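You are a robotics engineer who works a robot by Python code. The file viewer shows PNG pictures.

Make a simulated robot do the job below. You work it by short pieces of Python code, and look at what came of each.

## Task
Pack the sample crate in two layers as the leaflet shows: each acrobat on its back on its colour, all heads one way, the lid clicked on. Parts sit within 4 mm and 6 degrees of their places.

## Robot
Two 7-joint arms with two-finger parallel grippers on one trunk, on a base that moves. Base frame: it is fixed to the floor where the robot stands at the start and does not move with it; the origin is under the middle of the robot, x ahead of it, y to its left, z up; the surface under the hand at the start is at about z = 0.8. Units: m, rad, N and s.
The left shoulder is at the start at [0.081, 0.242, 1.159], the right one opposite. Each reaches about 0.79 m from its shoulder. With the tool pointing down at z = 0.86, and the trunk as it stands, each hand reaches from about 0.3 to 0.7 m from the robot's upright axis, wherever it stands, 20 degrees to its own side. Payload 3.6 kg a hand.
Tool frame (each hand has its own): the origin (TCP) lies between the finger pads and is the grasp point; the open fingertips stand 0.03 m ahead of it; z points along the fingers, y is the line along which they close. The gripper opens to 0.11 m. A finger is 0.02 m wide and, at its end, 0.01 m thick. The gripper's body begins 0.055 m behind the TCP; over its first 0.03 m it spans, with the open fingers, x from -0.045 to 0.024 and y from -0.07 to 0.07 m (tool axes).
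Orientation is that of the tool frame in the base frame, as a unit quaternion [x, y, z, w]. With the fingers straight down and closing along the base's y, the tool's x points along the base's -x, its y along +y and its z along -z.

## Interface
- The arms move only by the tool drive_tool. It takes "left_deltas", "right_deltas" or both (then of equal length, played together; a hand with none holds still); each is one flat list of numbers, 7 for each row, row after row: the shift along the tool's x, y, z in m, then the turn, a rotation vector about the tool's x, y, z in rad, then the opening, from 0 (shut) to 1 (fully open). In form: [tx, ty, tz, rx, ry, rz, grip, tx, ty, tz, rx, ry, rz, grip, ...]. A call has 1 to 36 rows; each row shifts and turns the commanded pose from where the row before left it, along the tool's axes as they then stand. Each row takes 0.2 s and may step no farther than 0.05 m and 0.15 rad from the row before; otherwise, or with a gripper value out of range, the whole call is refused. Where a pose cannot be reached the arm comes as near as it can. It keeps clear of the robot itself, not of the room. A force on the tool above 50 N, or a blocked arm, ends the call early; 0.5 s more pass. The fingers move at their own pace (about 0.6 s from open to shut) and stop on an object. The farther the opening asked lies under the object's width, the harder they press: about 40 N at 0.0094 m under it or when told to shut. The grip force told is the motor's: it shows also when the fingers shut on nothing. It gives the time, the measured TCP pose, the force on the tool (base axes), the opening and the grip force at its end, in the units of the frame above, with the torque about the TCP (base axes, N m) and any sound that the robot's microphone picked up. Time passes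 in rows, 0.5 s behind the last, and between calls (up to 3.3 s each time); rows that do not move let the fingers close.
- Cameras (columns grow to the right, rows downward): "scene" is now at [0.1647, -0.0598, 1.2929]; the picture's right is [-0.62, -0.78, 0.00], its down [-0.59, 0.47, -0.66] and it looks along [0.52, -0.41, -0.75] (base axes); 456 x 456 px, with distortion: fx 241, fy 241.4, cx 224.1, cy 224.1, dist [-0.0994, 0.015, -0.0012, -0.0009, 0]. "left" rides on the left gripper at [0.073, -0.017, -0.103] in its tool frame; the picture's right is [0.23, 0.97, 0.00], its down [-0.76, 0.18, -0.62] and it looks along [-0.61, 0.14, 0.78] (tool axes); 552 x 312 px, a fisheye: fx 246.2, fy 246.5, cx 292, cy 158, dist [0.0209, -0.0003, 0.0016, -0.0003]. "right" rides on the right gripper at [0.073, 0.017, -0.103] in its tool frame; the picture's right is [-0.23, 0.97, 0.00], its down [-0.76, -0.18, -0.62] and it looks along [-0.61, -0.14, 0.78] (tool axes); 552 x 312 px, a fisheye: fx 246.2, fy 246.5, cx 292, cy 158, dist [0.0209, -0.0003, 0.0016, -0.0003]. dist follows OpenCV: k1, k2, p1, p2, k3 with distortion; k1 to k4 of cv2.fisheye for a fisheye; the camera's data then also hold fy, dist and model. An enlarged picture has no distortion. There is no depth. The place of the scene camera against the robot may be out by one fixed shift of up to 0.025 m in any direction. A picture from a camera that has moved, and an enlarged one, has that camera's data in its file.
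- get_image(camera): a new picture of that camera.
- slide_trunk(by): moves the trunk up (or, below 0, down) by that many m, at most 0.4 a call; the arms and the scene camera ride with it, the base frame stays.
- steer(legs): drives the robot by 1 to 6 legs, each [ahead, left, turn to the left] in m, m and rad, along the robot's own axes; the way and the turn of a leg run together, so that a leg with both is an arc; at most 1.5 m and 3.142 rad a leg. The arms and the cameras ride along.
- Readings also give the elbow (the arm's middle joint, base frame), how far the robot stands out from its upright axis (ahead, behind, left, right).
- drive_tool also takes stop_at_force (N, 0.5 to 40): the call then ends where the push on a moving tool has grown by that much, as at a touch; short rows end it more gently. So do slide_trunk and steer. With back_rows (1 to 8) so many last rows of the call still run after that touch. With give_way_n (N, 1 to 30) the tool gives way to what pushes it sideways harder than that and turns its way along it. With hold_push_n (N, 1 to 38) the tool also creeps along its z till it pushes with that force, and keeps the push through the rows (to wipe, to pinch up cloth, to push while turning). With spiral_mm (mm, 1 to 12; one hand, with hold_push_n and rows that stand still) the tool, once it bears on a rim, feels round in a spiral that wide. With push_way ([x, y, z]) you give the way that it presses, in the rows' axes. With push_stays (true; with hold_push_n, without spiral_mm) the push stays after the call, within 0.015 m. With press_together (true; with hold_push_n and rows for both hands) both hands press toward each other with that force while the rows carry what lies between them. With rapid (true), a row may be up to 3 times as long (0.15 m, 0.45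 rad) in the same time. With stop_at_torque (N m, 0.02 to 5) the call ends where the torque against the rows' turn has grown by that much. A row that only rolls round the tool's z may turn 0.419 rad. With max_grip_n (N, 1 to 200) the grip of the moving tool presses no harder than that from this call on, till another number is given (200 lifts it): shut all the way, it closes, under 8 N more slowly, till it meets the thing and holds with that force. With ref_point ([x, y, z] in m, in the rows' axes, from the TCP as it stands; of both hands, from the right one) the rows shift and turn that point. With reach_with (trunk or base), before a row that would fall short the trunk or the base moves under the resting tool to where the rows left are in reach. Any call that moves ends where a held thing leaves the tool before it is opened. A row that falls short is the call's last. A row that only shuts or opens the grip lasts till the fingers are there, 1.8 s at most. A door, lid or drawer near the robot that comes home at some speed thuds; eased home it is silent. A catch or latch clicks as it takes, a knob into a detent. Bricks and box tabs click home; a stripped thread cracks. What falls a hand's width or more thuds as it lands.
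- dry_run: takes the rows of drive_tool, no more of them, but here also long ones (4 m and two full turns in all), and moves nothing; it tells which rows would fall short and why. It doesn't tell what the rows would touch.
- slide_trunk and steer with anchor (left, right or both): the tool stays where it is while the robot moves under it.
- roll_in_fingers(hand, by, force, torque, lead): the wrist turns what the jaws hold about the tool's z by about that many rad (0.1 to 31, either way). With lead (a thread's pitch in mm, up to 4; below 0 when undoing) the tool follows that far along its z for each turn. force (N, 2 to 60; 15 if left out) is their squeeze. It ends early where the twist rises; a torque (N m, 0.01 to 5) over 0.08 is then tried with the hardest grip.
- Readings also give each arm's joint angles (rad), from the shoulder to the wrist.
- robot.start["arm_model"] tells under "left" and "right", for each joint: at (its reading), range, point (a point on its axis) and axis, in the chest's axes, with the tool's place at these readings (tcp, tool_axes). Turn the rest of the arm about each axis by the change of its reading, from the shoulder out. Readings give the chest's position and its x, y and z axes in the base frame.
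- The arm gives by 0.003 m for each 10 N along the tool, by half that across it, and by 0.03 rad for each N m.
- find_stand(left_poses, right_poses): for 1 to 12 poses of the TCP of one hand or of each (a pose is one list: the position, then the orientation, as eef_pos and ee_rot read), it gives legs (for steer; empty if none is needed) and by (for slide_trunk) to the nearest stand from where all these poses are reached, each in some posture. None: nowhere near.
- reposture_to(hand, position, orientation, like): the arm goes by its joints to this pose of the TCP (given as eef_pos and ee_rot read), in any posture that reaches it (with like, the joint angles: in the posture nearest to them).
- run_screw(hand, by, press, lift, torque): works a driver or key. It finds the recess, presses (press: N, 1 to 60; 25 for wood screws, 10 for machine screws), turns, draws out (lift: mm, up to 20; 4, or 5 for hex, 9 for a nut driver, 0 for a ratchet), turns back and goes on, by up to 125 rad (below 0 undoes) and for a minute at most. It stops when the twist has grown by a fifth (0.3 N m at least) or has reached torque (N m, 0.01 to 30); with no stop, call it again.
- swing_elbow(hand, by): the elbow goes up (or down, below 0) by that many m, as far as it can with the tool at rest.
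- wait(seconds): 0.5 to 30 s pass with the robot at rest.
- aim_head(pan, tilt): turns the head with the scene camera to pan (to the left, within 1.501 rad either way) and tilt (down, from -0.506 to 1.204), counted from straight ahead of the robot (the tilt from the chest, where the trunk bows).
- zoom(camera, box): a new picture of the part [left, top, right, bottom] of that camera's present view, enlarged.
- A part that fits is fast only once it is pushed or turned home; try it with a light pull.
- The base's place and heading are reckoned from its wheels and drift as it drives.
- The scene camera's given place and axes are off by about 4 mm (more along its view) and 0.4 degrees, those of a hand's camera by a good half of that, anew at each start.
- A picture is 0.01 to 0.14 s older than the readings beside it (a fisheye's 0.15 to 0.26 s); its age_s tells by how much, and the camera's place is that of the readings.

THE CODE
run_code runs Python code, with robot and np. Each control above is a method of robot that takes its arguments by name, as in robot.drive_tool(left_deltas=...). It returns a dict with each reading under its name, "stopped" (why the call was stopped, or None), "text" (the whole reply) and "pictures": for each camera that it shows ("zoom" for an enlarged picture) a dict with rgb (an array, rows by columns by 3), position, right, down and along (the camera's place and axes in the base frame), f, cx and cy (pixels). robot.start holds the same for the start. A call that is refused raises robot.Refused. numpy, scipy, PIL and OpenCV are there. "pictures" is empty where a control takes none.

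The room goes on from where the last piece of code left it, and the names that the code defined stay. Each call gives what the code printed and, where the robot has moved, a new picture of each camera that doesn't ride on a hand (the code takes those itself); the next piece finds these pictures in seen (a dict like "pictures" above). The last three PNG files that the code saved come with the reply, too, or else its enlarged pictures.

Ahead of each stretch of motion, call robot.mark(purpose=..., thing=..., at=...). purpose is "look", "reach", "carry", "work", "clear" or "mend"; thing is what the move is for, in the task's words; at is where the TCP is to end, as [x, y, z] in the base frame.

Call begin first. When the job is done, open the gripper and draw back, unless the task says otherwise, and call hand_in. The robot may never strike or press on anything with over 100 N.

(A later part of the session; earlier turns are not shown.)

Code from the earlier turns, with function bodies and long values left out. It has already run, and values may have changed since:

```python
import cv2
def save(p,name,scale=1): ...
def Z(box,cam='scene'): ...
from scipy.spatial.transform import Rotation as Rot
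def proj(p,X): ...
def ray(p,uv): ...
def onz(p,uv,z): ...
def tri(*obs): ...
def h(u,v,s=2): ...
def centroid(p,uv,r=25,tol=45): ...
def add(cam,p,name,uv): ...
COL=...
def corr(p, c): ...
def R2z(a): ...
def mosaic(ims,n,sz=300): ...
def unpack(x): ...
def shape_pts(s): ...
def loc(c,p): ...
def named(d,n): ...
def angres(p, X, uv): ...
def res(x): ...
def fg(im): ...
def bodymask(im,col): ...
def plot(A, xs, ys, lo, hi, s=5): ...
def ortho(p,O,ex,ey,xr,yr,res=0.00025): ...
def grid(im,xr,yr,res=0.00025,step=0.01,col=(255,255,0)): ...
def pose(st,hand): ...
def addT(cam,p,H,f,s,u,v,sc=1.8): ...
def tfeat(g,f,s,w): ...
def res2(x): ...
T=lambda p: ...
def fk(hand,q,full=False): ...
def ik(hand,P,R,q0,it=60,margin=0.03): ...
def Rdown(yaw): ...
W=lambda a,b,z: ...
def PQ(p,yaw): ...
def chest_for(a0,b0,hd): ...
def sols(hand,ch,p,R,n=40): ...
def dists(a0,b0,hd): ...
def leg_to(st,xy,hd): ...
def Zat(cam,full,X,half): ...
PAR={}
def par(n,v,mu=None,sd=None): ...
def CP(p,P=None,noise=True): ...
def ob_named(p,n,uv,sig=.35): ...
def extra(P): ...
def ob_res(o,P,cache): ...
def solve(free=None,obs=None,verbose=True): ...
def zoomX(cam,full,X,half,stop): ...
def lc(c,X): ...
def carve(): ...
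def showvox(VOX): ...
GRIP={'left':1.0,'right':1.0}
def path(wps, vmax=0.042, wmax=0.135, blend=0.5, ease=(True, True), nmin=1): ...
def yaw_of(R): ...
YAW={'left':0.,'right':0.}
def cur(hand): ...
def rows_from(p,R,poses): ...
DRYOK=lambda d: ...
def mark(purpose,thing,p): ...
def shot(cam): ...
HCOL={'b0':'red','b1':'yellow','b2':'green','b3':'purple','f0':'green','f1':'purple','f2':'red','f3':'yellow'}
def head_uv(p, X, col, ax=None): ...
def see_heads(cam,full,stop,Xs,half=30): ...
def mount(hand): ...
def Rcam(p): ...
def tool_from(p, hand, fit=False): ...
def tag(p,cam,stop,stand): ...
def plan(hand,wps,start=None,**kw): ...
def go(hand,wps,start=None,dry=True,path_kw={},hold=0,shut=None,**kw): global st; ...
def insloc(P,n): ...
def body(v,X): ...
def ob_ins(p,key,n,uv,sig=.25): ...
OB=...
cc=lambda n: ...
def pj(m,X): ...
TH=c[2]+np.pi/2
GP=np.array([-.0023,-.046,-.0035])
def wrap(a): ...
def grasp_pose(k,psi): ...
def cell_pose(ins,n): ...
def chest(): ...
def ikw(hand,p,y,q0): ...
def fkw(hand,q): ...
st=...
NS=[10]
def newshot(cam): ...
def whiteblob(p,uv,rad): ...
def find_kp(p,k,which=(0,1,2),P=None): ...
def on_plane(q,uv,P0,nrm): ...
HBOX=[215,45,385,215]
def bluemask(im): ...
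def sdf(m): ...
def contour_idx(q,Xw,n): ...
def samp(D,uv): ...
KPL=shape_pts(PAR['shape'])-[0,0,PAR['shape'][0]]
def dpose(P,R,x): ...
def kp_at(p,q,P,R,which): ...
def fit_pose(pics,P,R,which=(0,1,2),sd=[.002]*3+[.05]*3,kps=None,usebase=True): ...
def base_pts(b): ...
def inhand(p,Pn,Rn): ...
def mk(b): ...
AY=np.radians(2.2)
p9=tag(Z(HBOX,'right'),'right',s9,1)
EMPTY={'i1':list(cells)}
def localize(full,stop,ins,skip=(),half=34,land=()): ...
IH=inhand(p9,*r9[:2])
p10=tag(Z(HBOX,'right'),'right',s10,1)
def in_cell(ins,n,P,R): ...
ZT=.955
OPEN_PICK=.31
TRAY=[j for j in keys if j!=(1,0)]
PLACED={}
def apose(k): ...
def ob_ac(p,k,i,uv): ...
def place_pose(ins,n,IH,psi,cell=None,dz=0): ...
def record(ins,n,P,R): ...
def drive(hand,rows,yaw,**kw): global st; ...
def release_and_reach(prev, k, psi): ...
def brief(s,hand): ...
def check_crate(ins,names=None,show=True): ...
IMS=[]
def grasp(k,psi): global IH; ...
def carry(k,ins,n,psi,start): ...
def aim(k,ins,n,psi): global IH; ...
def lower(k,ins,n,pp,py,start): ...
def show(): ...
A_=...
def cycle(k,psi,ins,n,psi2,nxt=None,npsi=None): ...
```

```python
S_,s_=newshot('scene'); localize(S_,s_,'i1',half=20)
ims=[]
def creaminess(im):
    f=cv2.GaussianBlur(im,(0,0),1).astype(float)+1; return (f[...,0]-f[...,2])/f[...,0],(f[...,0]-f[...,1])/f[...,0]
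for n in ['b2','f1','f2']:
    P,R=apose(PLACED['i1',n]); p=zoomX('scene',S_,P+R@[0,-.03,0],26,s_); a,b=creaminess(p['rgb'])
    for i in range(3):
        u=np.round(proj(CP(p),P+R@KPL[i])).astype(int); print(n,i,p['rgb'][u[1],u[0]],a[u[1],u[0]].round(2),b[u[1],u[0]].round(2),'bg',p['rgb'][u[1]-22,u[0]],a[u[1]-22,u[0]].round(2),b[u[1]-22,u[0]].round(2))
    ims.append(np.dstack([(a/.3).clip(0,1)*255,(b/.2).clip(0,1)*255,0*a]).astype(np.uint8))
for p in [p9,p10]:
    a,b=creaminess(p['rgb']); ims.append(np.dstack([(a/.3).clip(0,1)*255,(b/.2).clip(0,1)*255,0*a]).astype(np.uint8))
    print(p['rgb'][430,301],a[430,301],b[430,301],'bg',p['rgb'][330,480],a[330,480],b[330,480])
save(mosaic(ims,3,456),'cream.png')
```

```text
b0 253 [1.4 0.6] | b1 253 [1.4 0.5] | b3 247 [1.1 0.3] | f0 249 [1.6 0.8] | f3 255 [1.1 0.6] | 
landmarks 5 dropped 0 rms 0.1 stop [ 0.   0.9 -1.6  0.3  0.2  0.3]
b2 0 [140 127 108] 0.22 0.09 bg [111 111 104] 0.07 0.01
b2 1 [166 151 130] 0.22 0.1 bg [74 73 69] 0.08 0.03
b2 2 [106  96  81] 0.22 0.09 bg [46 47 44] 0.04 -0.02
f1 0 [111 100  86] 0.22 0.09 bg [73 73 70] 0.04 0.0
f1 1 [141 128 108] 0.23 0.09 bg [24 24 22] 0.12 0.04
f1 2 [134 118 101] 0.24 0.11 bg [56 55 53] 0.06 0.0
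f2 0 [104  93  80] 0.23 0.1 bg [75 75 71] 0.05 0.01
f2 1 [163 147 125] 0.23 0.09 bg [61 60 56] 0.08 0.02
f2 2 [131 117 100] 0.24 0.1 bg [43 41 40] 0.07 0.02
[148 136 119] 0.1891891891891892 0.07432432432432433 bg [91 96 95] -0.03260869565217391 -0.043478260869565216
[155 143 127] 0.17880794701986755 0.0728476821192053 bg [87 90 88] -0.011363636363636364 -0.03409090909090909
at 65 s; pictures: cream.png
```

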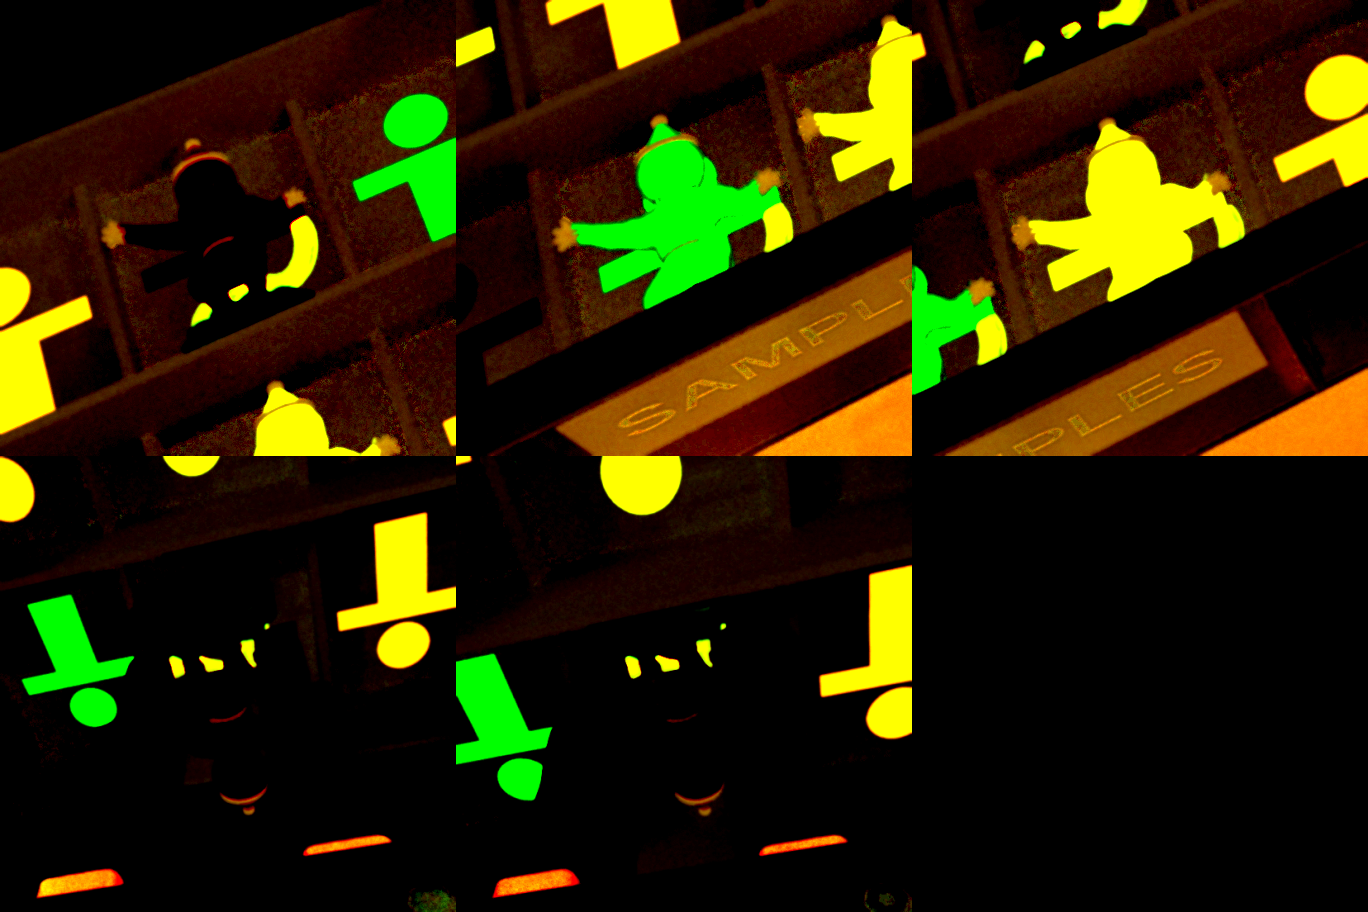

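```python
def creamblob(p,uv,rad):
    if 'cm' not in p:
        a,b=creaminess(p['rgb']); lo=.155 if p['cam']=='scene' else .10
        p['cm']=cv2.morphologyEx(((a>lo)&(a<lo+.19)&(b>.035)&(b<.18)&(p['rgb'][...,0]>42)).astype(np.uint8),cv2.MORPH_OPEN,np.ones((3,3)))>0
    wm=p['cm']; yy,xx=np.mgrid[:wm.shape[0],:wm.shape[1]]; uv=np.array(uv,float)
    for it in range(3):
        m=wm&((xx-uv[0])**2+(yy-uv[1])**2<rad*rad)
        if m.sum()<4: return None,0
        uv=np.array([xx[m].mean(),yy[m].mean()])
    return uv,m.sum()
def kp_at(p,q,P,R,which):
    out={}; inside=np.abs(lc(PAR['crate'],P)[0])<.14
    for i in which:
        X=P+R@KPL[i]; pxmm=p['f']/((X-q['position'])@q['along'])/1000; u0=proj(q,X); n=p['rgb'].shape[0]
        if not(3*pxmm<u0.min() and u0.max()<n-3*pxmm): continue
        uv,a=(creamblob if inside else whiteblob)(p,u0,[2.1,3.8,3.8][i]*pxmm)
        if uv is not None and a/pxmm**2>[2.5,12,12][i] and np.linalg.norm(uv-u0)<2.8*pxmm: out[i]=uv
    return out
def check_crate(ins,names=None,show=True):
    S_,s_=newshot('scene'); others=[v for (i2,m),v in PLACED.items() if i2==ins and names and m not in names]
    localize(S_,s_,ins,half=20,land=others if len(EMPTY[ins])<4 else ()); ims=[]
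    for (i2,n),key in PLACED.items():
        if i2!=ins or (names and n not in names): continue
        P,R=apose(key); p=zoomX('scene',S_,P+R@[0,-.03,0],26,s_)
        kp=kp_at(p,CP(p),P,R,(0,1,2)); n0=len(OB)
        for i,uv in kp.items(): ob_ac(p,key,i,uv)
        if len(kp)>1: solve(free=[key],obs=OB[n0:],verbose=False)
        P,R=apose(key); r=fit_pose([p],P,R,sd=[.003,.003,.0005,.01,.03,.08],kps=[kp],usebase=n[0]=='b'); print(n,list(kp),r[3],in_cell(ins,n,*r[:2])); ims+=r[4]
    if show: save(mosaic(ims,min(4,len(ims)),456),'chk.png',1.2 if len(ims)<3 else 1)
check_crate('i1',show=False)
cycle((2,1),-20,'i1','f0',0,(2,3),2)
```

```text
b0 253 [1.4 0.6] | b1 253 [1.4 0.5] | b3 248 [1.1 0.3] | f0 249 [1.6 0.8] | f3 255 [1.1 0.6] | 
landmarks 5 dropped 0 rms 0.1 stop [ 0.   0.9 -1.6  0.3  0.2  0.3]
b2 [0, 1, 2] [0.44] (array([-0.1, -0. ,  0. ]), array([0.2, 0.2, 0.1]))
f1 [0, 1, 2] [0] (array([0.6, 0.4, 0. ]), array([0. , 0.2, 0.6]))
f2 [0, 1, 2] [0] (array([ 0.6, -0.8,  0. ]), array([0. , 0.1, 0.1]))
hover: kp [0, 2] marks 7 stop [-0.8 -0.2 -0.1 -0.1  0.8 -0.9] fit [ 0.2  0.4 -0.3  0.1  0.   0.6] [0.9]
  shift [ -1.4  -0.7 -37.2]
t=68.2 right [ 0.4096 -0.6944  0.8503] psi -19.7 F [-0.9, 0.2, 2.2] w 0.0198 gf 11.8 q [1.546, 1.037, -1.696, 1.726, 1.878, -1.545, 1.684] elbow z 1.1235
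   err mm [-0.2  0.9 -0.2]
held: fit [-0.   0.3 -1.2  0.1  0.3  1.4] [0.93] grip point [-0.3  0.1 31.2]
t=72.3 right [ 0.4354 -0.2692  0.8923] psi -1.2 F [0.3, 0.2, 0.7] w 0.0195 gf 11.8 q [1.672, -0.044, -1.749, 1.536, 2.009, -1.67, 2.292] elbow z 1.1351
   err mm [ 1.4  1.2 -1.4]
b3 247 [-0.6  1.1] | f3 252 [-0.4  1. ] | 
landmarks 2 dropped 0 rms 0.02 stop [-0.8 -0.2 -0.5 -0.1  0.4 -0. ]
over cell: fit [-0.   0.1 -0.1  0.  -0.6  0.2] [0.58] shift [ -0.7   0.5 -40. ] -0.2
t=74.8 right [ 0.435  -0.2684  0.8544] psi -1.3 F [-0.6, -0.6, 1.0] w 0.0195 gf 11.5 q [1.59, -0.056, -1.785, 1.489, 1.916, -1.616, 2.251] elbow z 1.107
   > stopped in row 6 (right hand): the force on the tool changed by as much as was asked; the commanded pose now l
f3 260 [-0.4 -0.2] | 
landmarks 1 dropped 0 rms 0.02 stop [-0.2  0.6 -0.2  0.2  0.1  0.1]
down: fit [ 0.1  0.1  0.  -0.  -0.   0.1] [0.0] in cell (array([-1.2,  0.5,  1.5]), array([ 0.3, -0.2,  0.4]))
t=75.3 right [ 0.435  -0.2689  0.8522] psi -1.2 F [-0.2, -0.4, 0.2] w 0.0262 gf 0.1 q [1.588, -0.056, -1.785, 1.485, 1.916, -1.616, 2.25] elbow z 1.107
t=80.0 right [ 0.3371 -0.8622  0.8848] psi 1.5 F [-0.5, 0.1, 0.2] w 0.0333 gf 0.1 q [1.522, 1.349, -1.58, 1.534, 2.012, -1.614, 0.815] elbow z 1.1419
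b0 253 [1.5 0.5] | b1 253 [1.4 0.5] | b3 248 [1.1 0.3] | f3 256 [1.  0.5] | 
landmarks 4 dropped 0 rms 0.06 stop [-0.2  1.1 -1.4  0.2  0.1  0.2]
f0 [0, 1, 2] [0] (array([-0.4,  0.2,  0. ]), array([ 0.1, -0. ,  0. ]))
at 80 s; pictures: scene, chk.png, cyc.png
```

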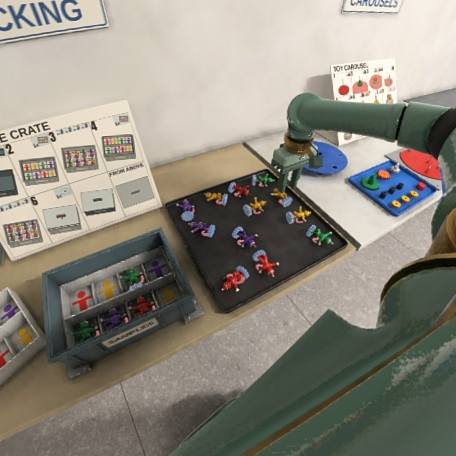

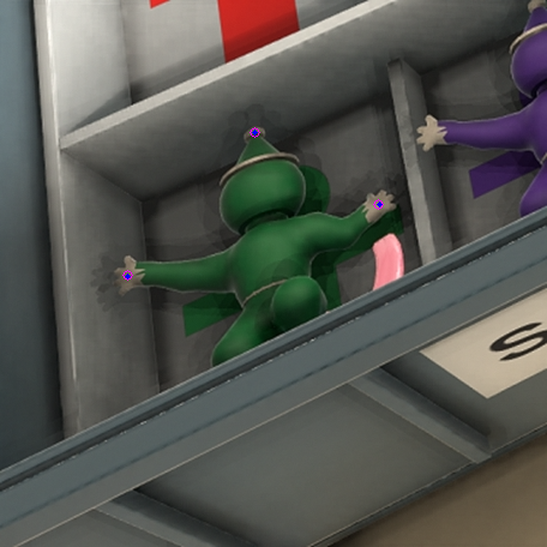

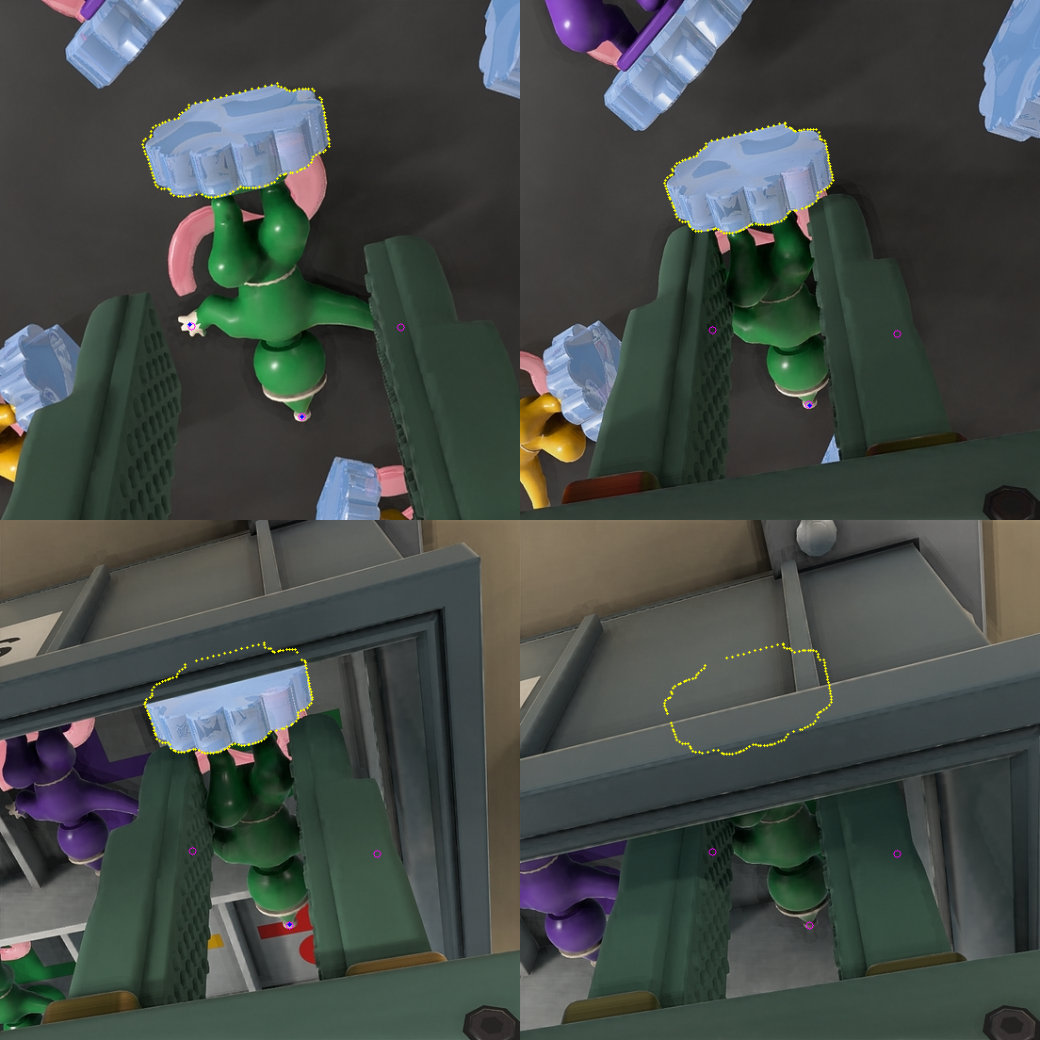

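```python
cycle((2,3),2,'i1','f3',0,(2,0),41)
```

```text
hover: kp [] marks 6 stop [-1.1 -0.   0.7  0.1  2.1 -0. ] fit [-0.5  0.1 -0.6  0.4  0.  -0.2] [0.87]
  shift [  3.    1.3 -37.8]
t=82.8 right [ 0.3425 -0.8613  0.8462] psi 1.6 F [-0.4, 0.6, 1.8] w 0.0199 gf 12.6 q [1.438, 1.306, -1.592, 1.482, 1.948, -1.487, 0.763] elbow z 1.1268
   err mm [ 2.3  0.9 -4. ]
held: fit [-0.1 -1.3  1.6 -0.1  0.7  0.2] [0.92] grip point [ 1.3  0.1 28.4]
t=87.1 right [ 0.367  -0.4351  0.8892] psi -0.3 F [0.1, -0.2, 0.1] w 0.0195 gf 11.9 q [1.649, 0.536, -1.754, 2.098, 1.902, -1.695, 2.278] elbow z 1.129
   err mm [ 0.8 -1.9 -1.6]
b0 247 [-0.5  0.6] | b1 246 [-0.4  1. ] | 
landmarks 12 dropped 0 rms 0.28 stop [-1.2  0.4  0.1 -1.2  0.3 -0.3]
over cell: fit [-0.1  0.2  0.1  0.1 -0.6  0.5] [0.64] shift [ -1.3   3.5 -38.3] -0.4
t=89.6 right [ 0.3669 -0.4289  0.8499] psi -0.9 F [-0.1, 0.2, 2.3] w 0.0195 gf 11.9 q [1.562, 0.503, -1.789, 2.051, 1.782, -1.653, 2.279] elbow z 1.1025
   > stopped in row 6 (right hand): the force on the tool changed by as much as was asked; the commanded pose now l
b0 253 [1.8 0.7] | 
landmarks 10 dropped 0 rms 0.37 stop [-0.1  0.1 -0.4 -1.  -0.7  0.3]
down: fit [ 0.1 -0.1 -0.   0.  -0.   0.1] [0.0] in cell (array([-3.8, -0.4, -0.9]), array([ 0.6, -0. , -0.1]))
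Traceback (most recent call last):
  File "code56", line 1, in <module>
    cycle((2,3),2,'i1','f3',0,(2,0),41)
    ~~~~~^^^^^^^^^^^^^^^^^^^^^^^^^^^^^^
  File "code53", line 3, in cycle
    s_=grasp(k,psi); carry(k,ins,n,psi2,s_); A_=aim(k,ins,n,psi2); lower(k,ins,n,*A_)
                                                                   ~~~~~^^^^^^^^^^^^^
  File "code51", line 46, in lower
    assert np.abs(e[0]).max()<2.2 and np.abs(e[1]).max()<3.5,'not seated well'
           ^^^^^^^^^^^^^^^^^^^^^^^^^^^^^^^^^^^^^^^^^^^^^^^^^
AssertionError: not seated well
at 90 s; pictures: scene, cyc.png
```

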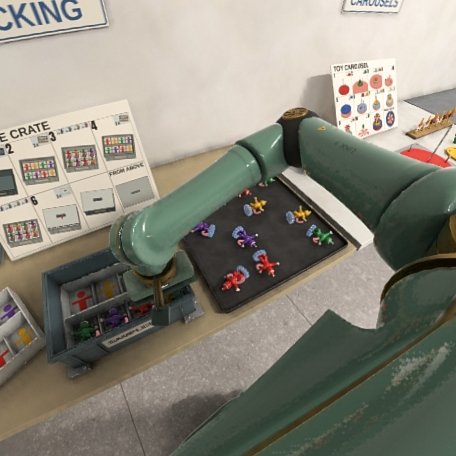

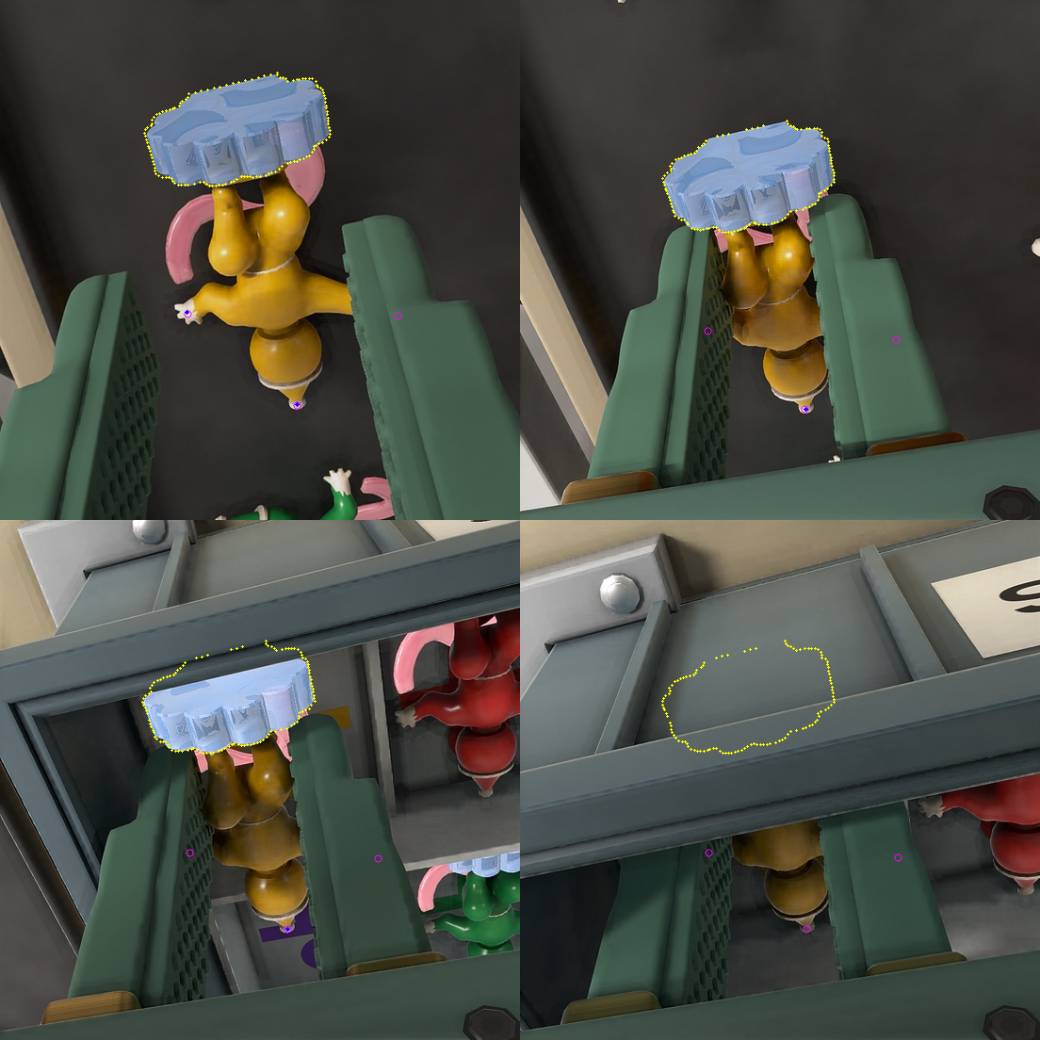

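```python
def held_in_cell(ins,n):
    F,s=newshot('right'); localize(F,s,ins,skip=[n],half=42,land=[v for (i2,m),v in PLACED.items() if i2==ins])
    p=tag(Z(HBOX,'right'),'right',s,1); tp,tR=tool_from(p,'right',True)
    r=fit_pose([p],tp+tR@IH[0],tR@IH[1],sd=[.0005]*3+[.02]*3,which=(0,),usebase=False); e=in_cell(ins,n,*r[:2]); print('fit',r[2].round(1),'in cell',e,'tool',tp,'raw',tool_from(p,'right')[0],np.degrees(tR[:2,2]))
    return F,p,r,e,(tp,tR)
F,p,r,e,s_=held_in_cell('i1','f3'); save(F,'F.png',2); pp,py=place_pose('i1','f3',IH,0); print(pp)
for s in range(NS[0]-3,NS[0]+1):
    ps=[o[0] for o in OB if o[0]['stop']==('right',s)]
    if ps: a,b=tool_from(ps[0],'right'); print(s,a,tool_from(ps[0],'right',True)[0],np.degrees(b[:2,2]),ps[0]['age_s'])
```

```text
b0 253 [1.8 0.7] | 
landmarks 10 dropped 0 rms 0.37 stop [-0.1  0.1 -0.5 -0.9 -0.7  0.3]
fit [-0.1 -0.1 -0.1 -0.3  0.   0.3] in cell (array([-4. , -0.4, -1. ]), array([0.3, 0. , 0.2])) tool [ 0.3672 -0.4295  0.8498] raw [ 0.368  -0.4289  0.8505] [ 0.1225 -0.2094]
[ 0.366  -0.4333  0.8508]
37 [ 0.3678 -0.4357  0.8886] [ 0.3673 -0.4367  0.8891] [-0.1867 -0.0342] 0.219
38 [ 0.368  -0.4289  0.8505] [ 0.3671 -0.4295  0.8498] [ 0.1264 -0.1953] 0.222
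39 [ 0.368  -0.4289  0.8505] [ 0.3672 -0.4295  0.8498] [ 0.1264 -0.1953] 0.222
at 90 s; pictures: F.png
```

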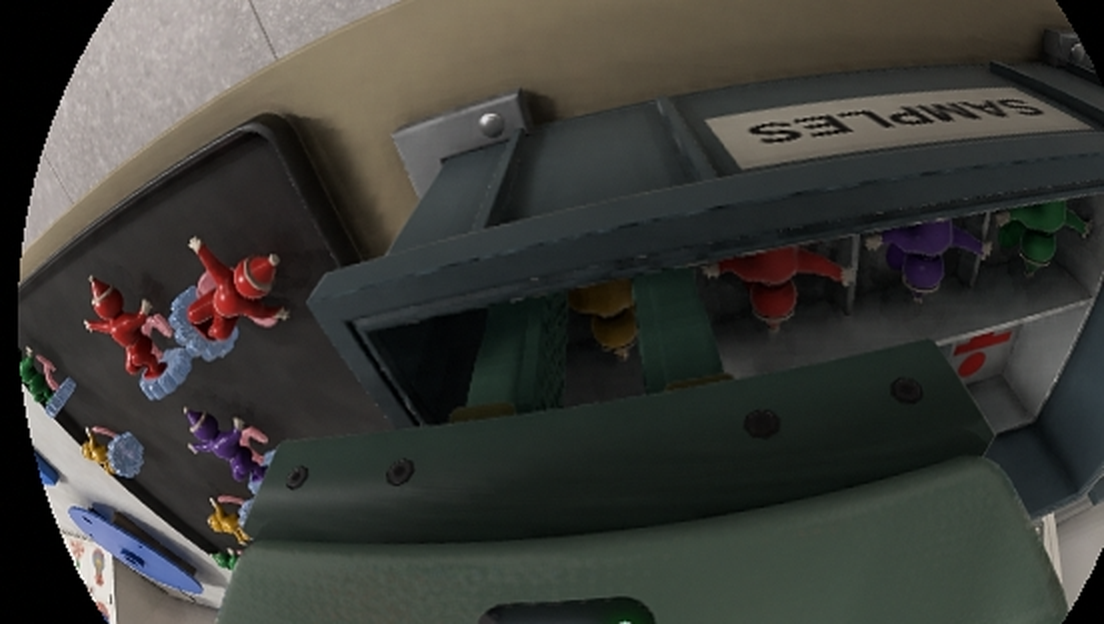

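```python
tp,tR=s_; mark('mend','yellow acrobat',pp); d=np.r_[(pp-tp)[:2],0]; y=cur('right')[1]
R_=Rdown(y); rows=[]
for v in [d*.3+[0,0,.003],d*.7+[0,0,.001],[0,0,-.002],[0,0,-.002],[0,0,-.0015]]: rows+=[float(x) for x in R_.T@np.array(v)]+[0.,0.,0.,0.]
drive('right',rows,y,stop_at_force=3)
F,p,r,e,s_=held_in_cell('i1','f3')
```

```text
t=91.4 right [ 0.3656 -0.4329  0.8497] psi -0.9 F [-0.6, -0.2, 1.6] w 0.0195 gf 11.8 q [1.562, 0.518, -1.787, 2.056, 1.784, -1.649, 2.265] elbow z 1.1044
   > stopped in row 5 (right hand): the force on the tool changed by as much as was asked; the commanded pose now l
b0 249 [-0.4  0.1] | 
landmarks 10 dropped 1 rms 0.41 stop [-1.   1.  -0.2 -0.6 -0.   0.1]
fit [-0.1 -0.  -0.  -0.1  0.   0.3] in cell (array([ 1.2,  0.1, -0.4]), array([0.2, 0.1, 0.2])) tool [ 0.3656 -0.4345  0.8504] raw [ 0.3658 -0.434   0.8504] [-0.0736 -0.0961]
at 91 s; pictures: scene, 470_zoom.png, 471_zoom.png, 472_zoom.png
```

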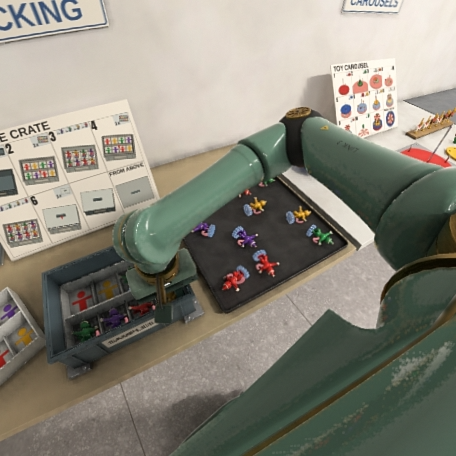

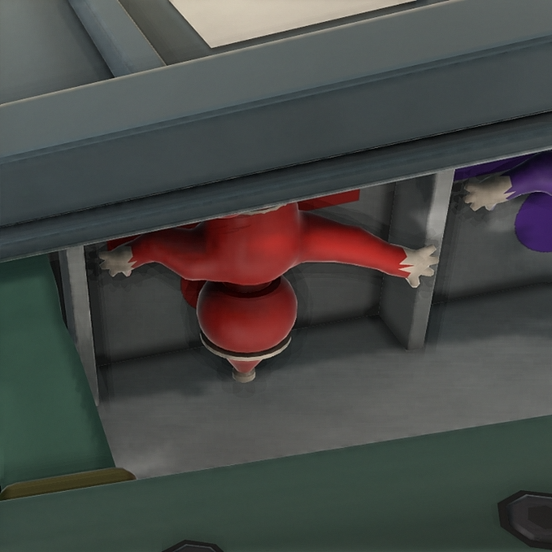

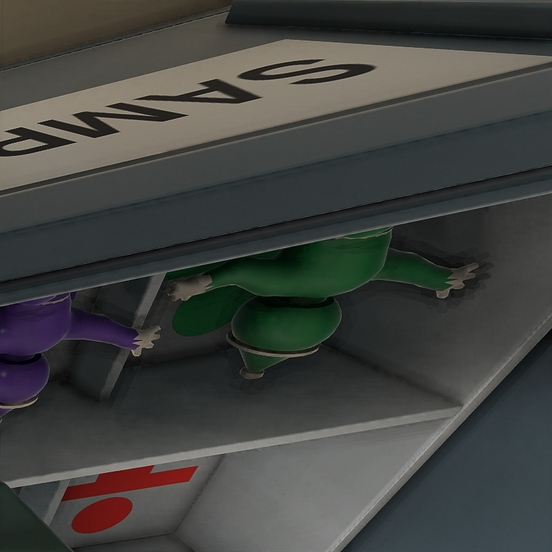

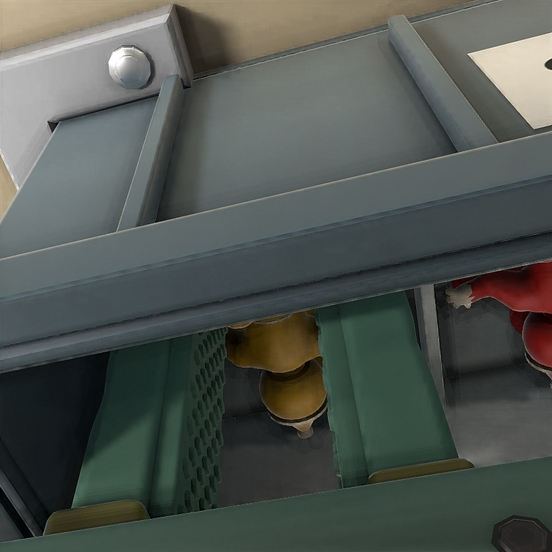

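```python
record('i1','f3',*r[:2])
CMD={'right':(s_[0].copy(),s_[1].copy())}
def integrate(hand,rows,stopped):
    if hand not in CMD: return
    p,R=CMD[hand]
    for a in np.array(rows).reshape(-1,7): p=p+R@a[:3]; R=R@Rot.from_rotvec(a[3:6]).as_matrix()
    if stopped: p[2]=st[hand+'_eef_pos'][2]-.0005
    CMD[hand]=(p,R)
def fuse(hand,tp,tR,K=.5):
    p,R=CMD[hand]; e=tp-p; w=Rot.from_matrix(tR@R.T).as_rotvec(); print('  arm off its aim by',(e*1000).round(1),np.degrees(w).round(2))
    CMD[hand]=(p+K*e,Rot.from_rotvec(w*K*.7).as_matrix()@R); return CMD[hand]
def drive(hand,rows,yaw,**kw):
    global st
    d=robot.dry_run(**{hand+'_deltas':rows})
    if not DRYOK(d): raise RuntimeError('dry run: '+d['text'])
    st=robot.drive_tool(**{hand+'_deltas':rows},**kw); GRIP[hand]=rows[-1]; YAW[hand]=yaw; integrate(hand,rows,st['stopped']); brief(st,hand); return st
def go(hand,wps,start=None,hold=0,shut=None,**kw):
    rows,S=plan(hand,wps,CMD.get(hand,start)); rows+=([0.]*6+[rows[-1]])*hold
    if shut is not None: rows+=[0.]*6+[float(shut)]
    return drive(hand,rows,S[-1][3],**kw)
OPEN_REL=.23
def release_and_reach(prev,k,psi):
    p,R=CMD['right']; y0=cur('right')[1]; g,y=grasp_pose(k,psi)
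    GRIP['right']=OPEN_REL; top=np.r_[p[:2],ZT]; hp=g+[0,0,.036]
    rows,S=plan('right',[(p+[0,0,.03],y0,OPEN_REL,.5),(top,y0,OPEN_REL),(np.r_[g[:2],ZT-.01],y,OPEN_PICK),(hp,y,OPEN_PICK,.7)],CMD['right'])
    d=robot.dry_run(right_deltas=rows)
    if not DRYOK(d): GRIP['right']=0; raise RuntimeError('dry run: '+d['text'])
    mark('clear',prev+' acrobat',p); drive('right',[0,0,0,0,0,0,OPEN_REL],y0)
    mark('reach',COL[k]+' acrobat',g); drive('right',rows,y)
    assert not st['stopped']
def grasp(k,psi):
    global IH
    F,s=newshot('right'); n0=len(OB); P,R=apose(k)
    pk=zoomX('right',F,P+R@[0,-.035,-.003],65,s); kp=find_kp(pk,k)
    for i,uv in kp.items(): ob_ac(pk,k,i,uv)
    near=sorted([j for j in TRAY if j!=k],key=lambda j:np.linalg.norm(PAR[j][:2]-PAR[k][:2]))[:4]
    for j in near:
        Pj,Rj=apose(j); X=Pj+Rj@[0,-.025,0]; u=proj(CP(F),X)
        if not(50<u[0]<520 and 15<u[1]<200): continue
        p=zoomX('right',F,X,int(np.clip(.04/np.linalg.norm(X-F['position'])*245,18,70)),s)
        for i,uv in find_kp(p,j).items(): ob_ac(p,j,i,uv)
    if len(OB)>n0: solve(free=[F['stop']],obs=OB[n0:],verbose=False)
    r=fit_pose([pk],P,R,sd=[.0015,.0015,.0005,.008,.008,.04]); IMS.append(r[4][0])
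    print('hover: kp',list(kp),'marks',len(OB)-n0,'stop',(PAR[F['stop']]*1000).round(1),'fit',r[2].round(1),r[3])
    assert r[3][0]>.3 and np.abs(r[2][:3]).max()<3,'poor fit'
    Pn,Rn=r[:2]; g=Pn+Rn@GP+[0,0,.0305]; y=np.arctan2(Rn[1,0],Rn[0,0])-AY+np.pi/2; y+=np.pi*np.round((TH+np.radians(psi)-y)/np.pi)
    fuse('right',*tool_from(pk,'right',True),K=.6); print('  shift',((g-CMD['right'][0])*1000).round(1))
    mark('reach',COL[k]+' acrobat',g)
    go('right',[(g+[0,0,.02],y,OPEN_PICK,.4),(g,y,.29,.35)],shut=0,max_grip_n=15,hold=1); assert not st['stopped']
    TRAY.remove(k)
    F,s=newshot('right'); p=tag(Z(HBOX,'right'),'right',s,1); tp,tR=tool_from(p,'right',True); fuse('right',tp,tR,.3)
    IH=(Rdown(y).T@(Pn-g),Rdown(y).T@Rn)
    r=fit_pose([p],tp+tR@IH[0],tR@IH[1],which=(0,) if abs(wrap(y-np.pi/2-PAR[k][2]))<1 else (0,1,2)); IH=inhand(p,*r[:2]); IMS.append(r[4][0])
    print('held: fit',r[2].round(1),r[3],'grip point',((IH[1]@GP+IH[0])*1000).round(1))
    assert .0175<st['right_grip_width']<.022 and np.abs(r[2][3:]).max()<5,'odd grip'
def carry(k,ins,n,psi,start=None):
    tp,tR=CMD['right']; y=cur('right')[1]; pp,py=place_pose(ins,n,IH,psi); assert HCOL[n]==COL[k]
    mark('carry',COL[k]+' acrobat',pp)
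    go('right',[(tp+[0,0,.025],y,0,.6),(np.r_[tp[:2],ZT+.004],y,0),(np.r_[pp[:2],ZT+.007],py,0),(pp+[0,0,.04],py,0,.5)]); assert not st['stopped']
def lands(ins): return [v for (i2,m),v in PLACED.items() if i2==ins] if len(EMPTY[ins])<6 else ()
def aim(k,ins,n,psi):
    global IH
    F,s=newshot('right'); localize(F,s,ins,skip=[n],land=lands(ins))
    p=tag(Z(HBOX,'right'),'right',s,1); tp,tR=tool_from(p,'right',True)
    r=fit_pose([p],tp+tR@IH[0],tR@IH[1],which=(0,) if abs(psi)<90 else (0,1,2),sd=[.0007]*3+[.03]*3); IH=inhand(p,*r[:2]); IMS.append(r[4][0])
    tp,tR=fuse('right',tp,tR,.55)
    pp,py=place_pose(ins,n,IH,psi); print('over cell: fit',r[2].round(1),r[3],'shift',((pp-tp)*1000).round(1),round(np.degrees(wrap(py-yaw_of(tR))),1))
    assert np.abs((pp-tp)[:2]).max()<.005 and np.abs(r[2][3:]).max()<4,'odd aim'
    return pp,py
def lower(k,ins,n,pp,py):
    mark('carry',COL[k]+' acrobat',pp)
    go('right',[(pp+[0,0,.034],py,0,.25),(pp+[0,0,-.0025],py,0,.25)],stop_at_force=2.5)
    F,s=newshot('right'); localize(F,s,ins,skip=[n],half=42,land=lands(ins))
    p=tag(Z(HBOX,'right'),'right',s,1); tp,tR=tool_from(p,'right',True); fuse('right',tp,tR,.4)
    r=fit_pose([p],tp+tR@IH[0],tR@IH[1],sd=[.0005]*3+[.02]*3,which=(0,) if abs(psi_of())<90 else (1,2),usebase=False); IMS.append(r[4][0]); e=in_cell(ins,n,*r[:2]); print('down: fit',r[2].round(1),'in cell',e)
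    assert np.abs(e[0]).max()<2.2 and np.abs(e[1]).max()<3.5,'not seated well'
    record(ins,n,*r[:2])
psi_of=lambda:np.degrees(wrap(YAW['right']-TH))
release_and_reach('yellow',(2,0),41); check_crate('i1',['f3'])
```

```text
t=92.1 right [ 0.3653 -0.4328  0.8497] psi -0.9 F [0.7, -0.6, 0.6] w 0.0257 gf 0.1 q [1.562, 0.518, -1.789, 2.056, 1.784, -1.649, 2.267] elbow z 1.1044
t=95.0 right [ 0.4429 -0.6248  0.8861] psi 40.7 F [0.0, -0.4, 0.6] w 0.0333 gf 0.1 q [1.485, 0.867, -1.499, 1.742, 1.941, -1.78, 0.888] elbow z 1.1065
b0 253 [1.4 0.6] | b1 253 [1.4 0.6] | b3 248 [1.1 0.4] | 
landmarks 15 dropped 0 rms 0.16 stop [-0.2  1.2 -1.3  0.1  0.1  0.4]
f3 [0, 1, 2] [0] (array([ 0.4, -0.5,  0. ]), array([ 0. ,  0.1, -0.1]))
at 95 s; pictures: scene, chk.png
```

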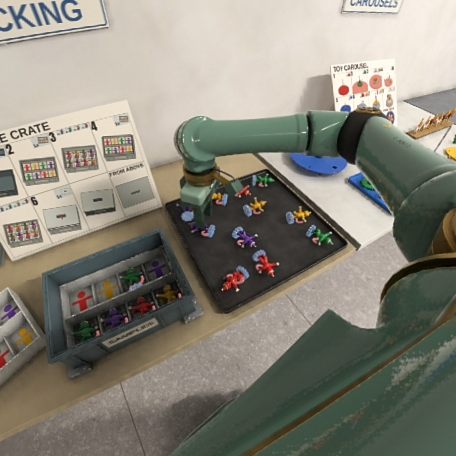

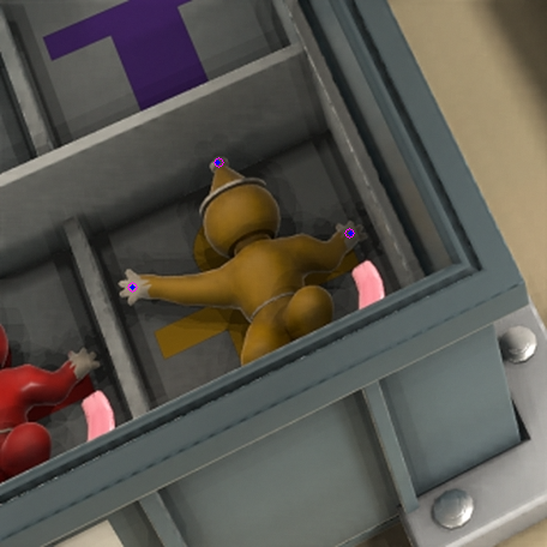

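```python
cycle((2,0),41,'i1','b3',0,(3,1),45)
```

```text
hover: kp [0, 2] marks 7 stop [-0.7 -2.1 -0.8 -0.6  1.  -0.6] fit [-0.1  0.   0.  -0.2  0.  -0.2] [0.98]
  arm off its aim by [-1.   1.2  1.9] [ 0.01 -0.18 -0.1 ]
  shift [  0.6  -0.6 -36.6]
t=98.0 right [ 0.4446 -0.6256  0.8513] psi 41.0 F [0.4, 0.8, -1.0] w 0.0197 gf 12.4 q [1.41, 0.843, -1.503, 1.691, 1.848, -1.707, 0.84] elbow z 1.0912
  arm off its aim by [ 1.2  2.6 -0.5] [-0.3  -0.08  0.21]
held: fit [-0.1 -0.5 -0.3  0.3 -0.3  0.1] [0.92] grip point [ 0.5  0.1 30.8]
t=101.1 right [ 0.4395 -0.4633  0.8929] psi -0.1 F [0.5, -0.1, -0.2] w 0.0196 gf 12.4 q [1.655, 0.517, -1.721, 1.822, 1.96, -1.686, 2.007] elbow z 1.1346
b0 251 [1. 0.] | b1 251 [1.  0.2] | 
landmarks 8 dropped 0 rms 0.27 stop [ 0.8  0.8 -2.  -0.5 -0.1  0. ]
  arm off its aim by [0.  0.4 1.1] [-0.01  0.03  0.1 ]
over cell: fit [-0.   0.   0.1 -0.2 -0.2  0.3] [0.91] shift [  0.   -0.2 -40.8] -0.3
t=103.6 right [ 0.4389 -0.4651  0.8538] psi -0.1 F [-1.1, 0.3, -1.0] w 0.0196 gf 11.8 q [1.567, 0.508, -1.735, 1.778, 1.855, -1.625, 1.965] elbow z 1.1058
   > stopped in row 6 (right hand): the force on the tool changed by as much as was asked; the commanded pose now l
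b0 254 [0.3 0.4] | b1 253 [0.  0.2] | 
landmarks 13 dropped 0 rms 0.25 stop [ 0.3  1.2 -1.3  0.4  0.2  1.2]
  arm off its aim by [ 0.4 -1.4 -0. ] [ 0.25 -0.03  0.37]
down: fit [0. 0. 0. 0. 0. 0.] in cell (array([0.9, 0.8, 0.1]), array([-0.1, -0.2,  0.4]))
t=104.2 right [ 0.4398 -0.464   0.8528] psi -0.1 F [0.7, 0.1, -0.3] w 0.0254 gf 0.0 q [1.566, 0.508, -1.735, 1.777, 1.855, -1.623, 1.963] elbow z 1.1084
t=107.4 right [ 0.4893 -0.744   0.8865] psi 44.1 F [-0.5, 0.6, 0.2] w 0.0344 gf 0.1 q [1.485, 0.846, -1.436, 1.272, 1.97, -1.766, 0.375] elbow z 1.108
b0 253 [1.4 0.5] | b1 253 [1.3 0.5] | 
landmarks 17 dropped 0 rms 0.16 stop [-0.1  1.1 -1.4  0.   0.1  0.3]
b3 [0, 1] [0.42] (array([ 1.3, -0.1,  0.1]), array([ 0.3, -0.3,  0.7]))
at 107 s; pictures: scene, chk.png, cyc.png
```

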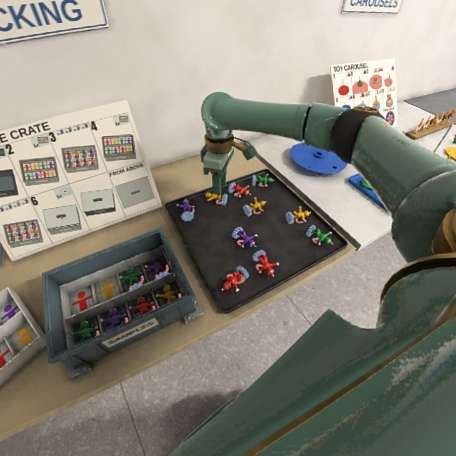

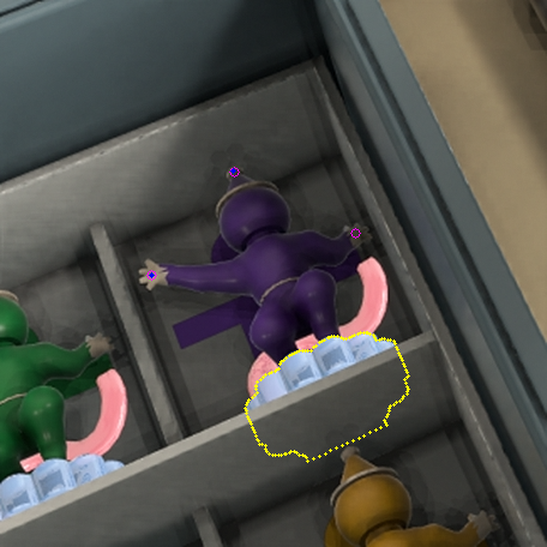

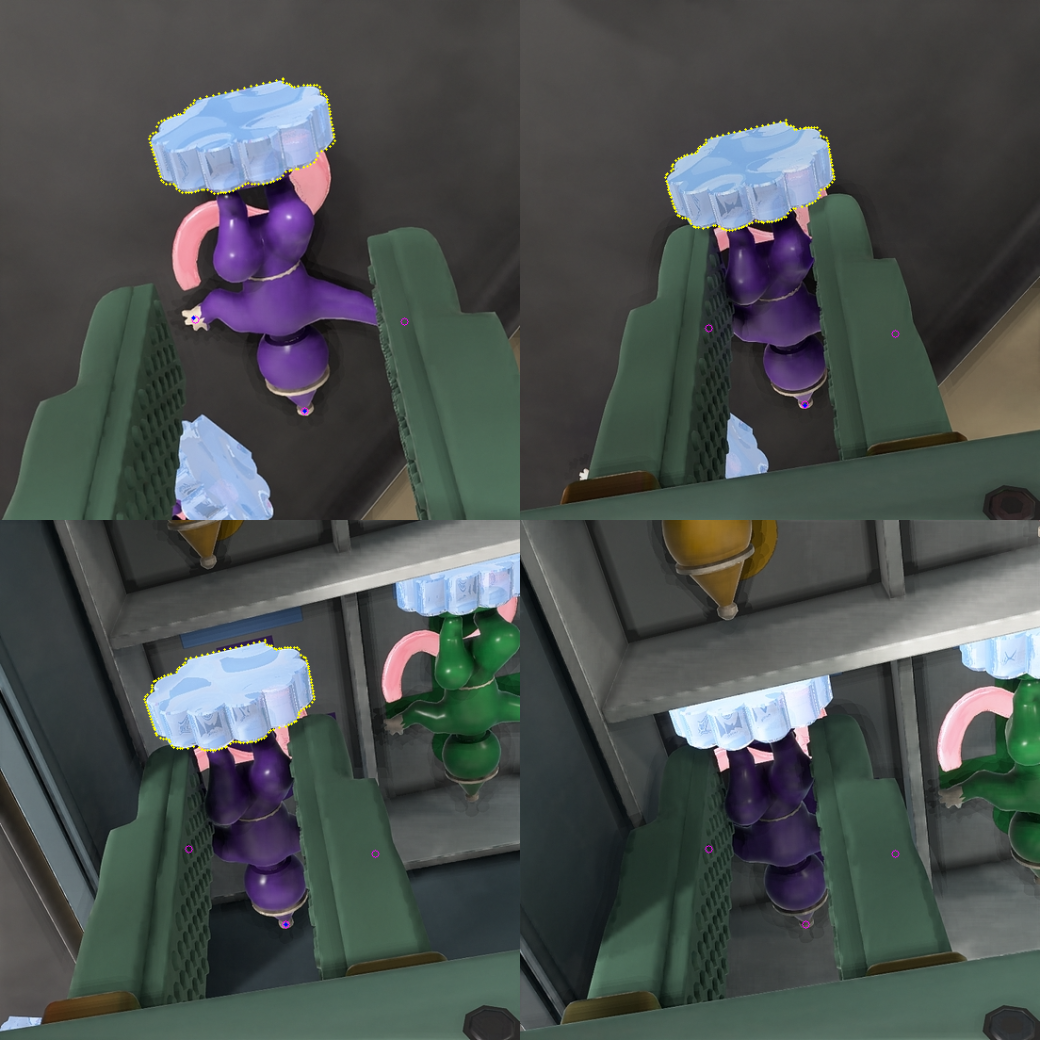

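```python
cycle((3,1),45,'i1','b1',0,(0,0),106)
```

```text
hover: kp [0, 2] marks 7 stop [-1.  -0.4  0.1 -0.2  1.4 -3.5] fit [ 0.1  0.  -0.5  0.2  0.  -0.1] [0.86]
  arm off its aim by [-1.3 -2.   3.5] [-0.18 -0.07 -0.41]
  shift [  0.9   1.1 -38.1]
t=110.1 right [ 0.489  -0.7415  0.8471] psi 44.3 F [-0.7, -0.2, 0.6] w 0.0196 gf 11.8 q [1.412, 0.815, -1.429, 1.223, 1.906, -1.681, 0.314] elbow z 1.0925
  arm off its aim by [-1.1  1.2 -2. ] [ 0.14 -0.1   0.15]
held: fit [ 0.5  2.6 -1.5 -2.1 -1.6 -0.4] [0.73] grip point [-2.4 -0.6 32. ]
t=114.3 right [ 0.4832 -0.3521  0.8923] psi 0.5 F [-1.0, 0.0, 0.1] w 0.0196 gf 11.7 q [1.682, 0.143, -1.752, 1.496, 2.019, -1.639, 2.016] elbow z 1.1385
b0 251 [-0.  -0.4] | 
landmarks 15 dropped 0 rms 0.32 stop [ 0.  -1.9 -0.1  1.1  0.  -0.1]
  arm off its aim by [-0.6  0.1 -2.3] [ 0.24 -0.    0.05]
over cell: fit [-0.1  0.1 -0.   0.  -0.5  0.3] [0.74] shift [  0.3  -0.1 -38.7] -0.3
t=116.6 right [ 0.4828 -0.3529  0.8509] psi 0.1 F [0.2, 0.1, -1.0] w 0.0196 gf 12.0 q [1.599, 0.126, -1.78, 1.442, 1.925, -1.581, 1.984] elbow z 1.1135
b0 254 [1.3 0.4] | 
landmarks 13 dropped 0 rms 0.25 stop [ 0.2 -1.8 -4.6 -0.  -0.2  0.5]
  arm off its aim by [ 0.3 -0.1 -0.4] [0.   0.02 0.03]
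down: fit [ 0. -0. -0. -0. -0. -0.] in cell (array([-0. ,  0.3, -3.4]), array([-2. , -2.1, -0. ]))
Traceback (most recent call last):
  File "code61", line 1, in <module>
    cycle((3,1),45,'i1','b1',0,(0,0),106)
    ~~~~~^^^^^^^^^^^^^^^^^^^^^^^^^^^^^^^^
  File "code53", line 3, in cycle
    s_=grasp(k,psi); carry(k,ins,n,psi2,s_); A_=aim(k,ins,n,psi2); lower(k,ins,n,*A_)
                                                                   ~~~~~^^^^^^^^^^^^^
  File "code59", line 76, in lower
    assert np.abs(e[0]).max()<2.2 and np.abs(e[1]).max()<3.5,'not seated well'
           ^^^^^^^^^^^^^^^^^^^^^^^^^^^^^^^^^^^^^^^^^^^^^^^^^
AssertionError: not seated well
at 117 s; pictures: scene, cyc.png
```

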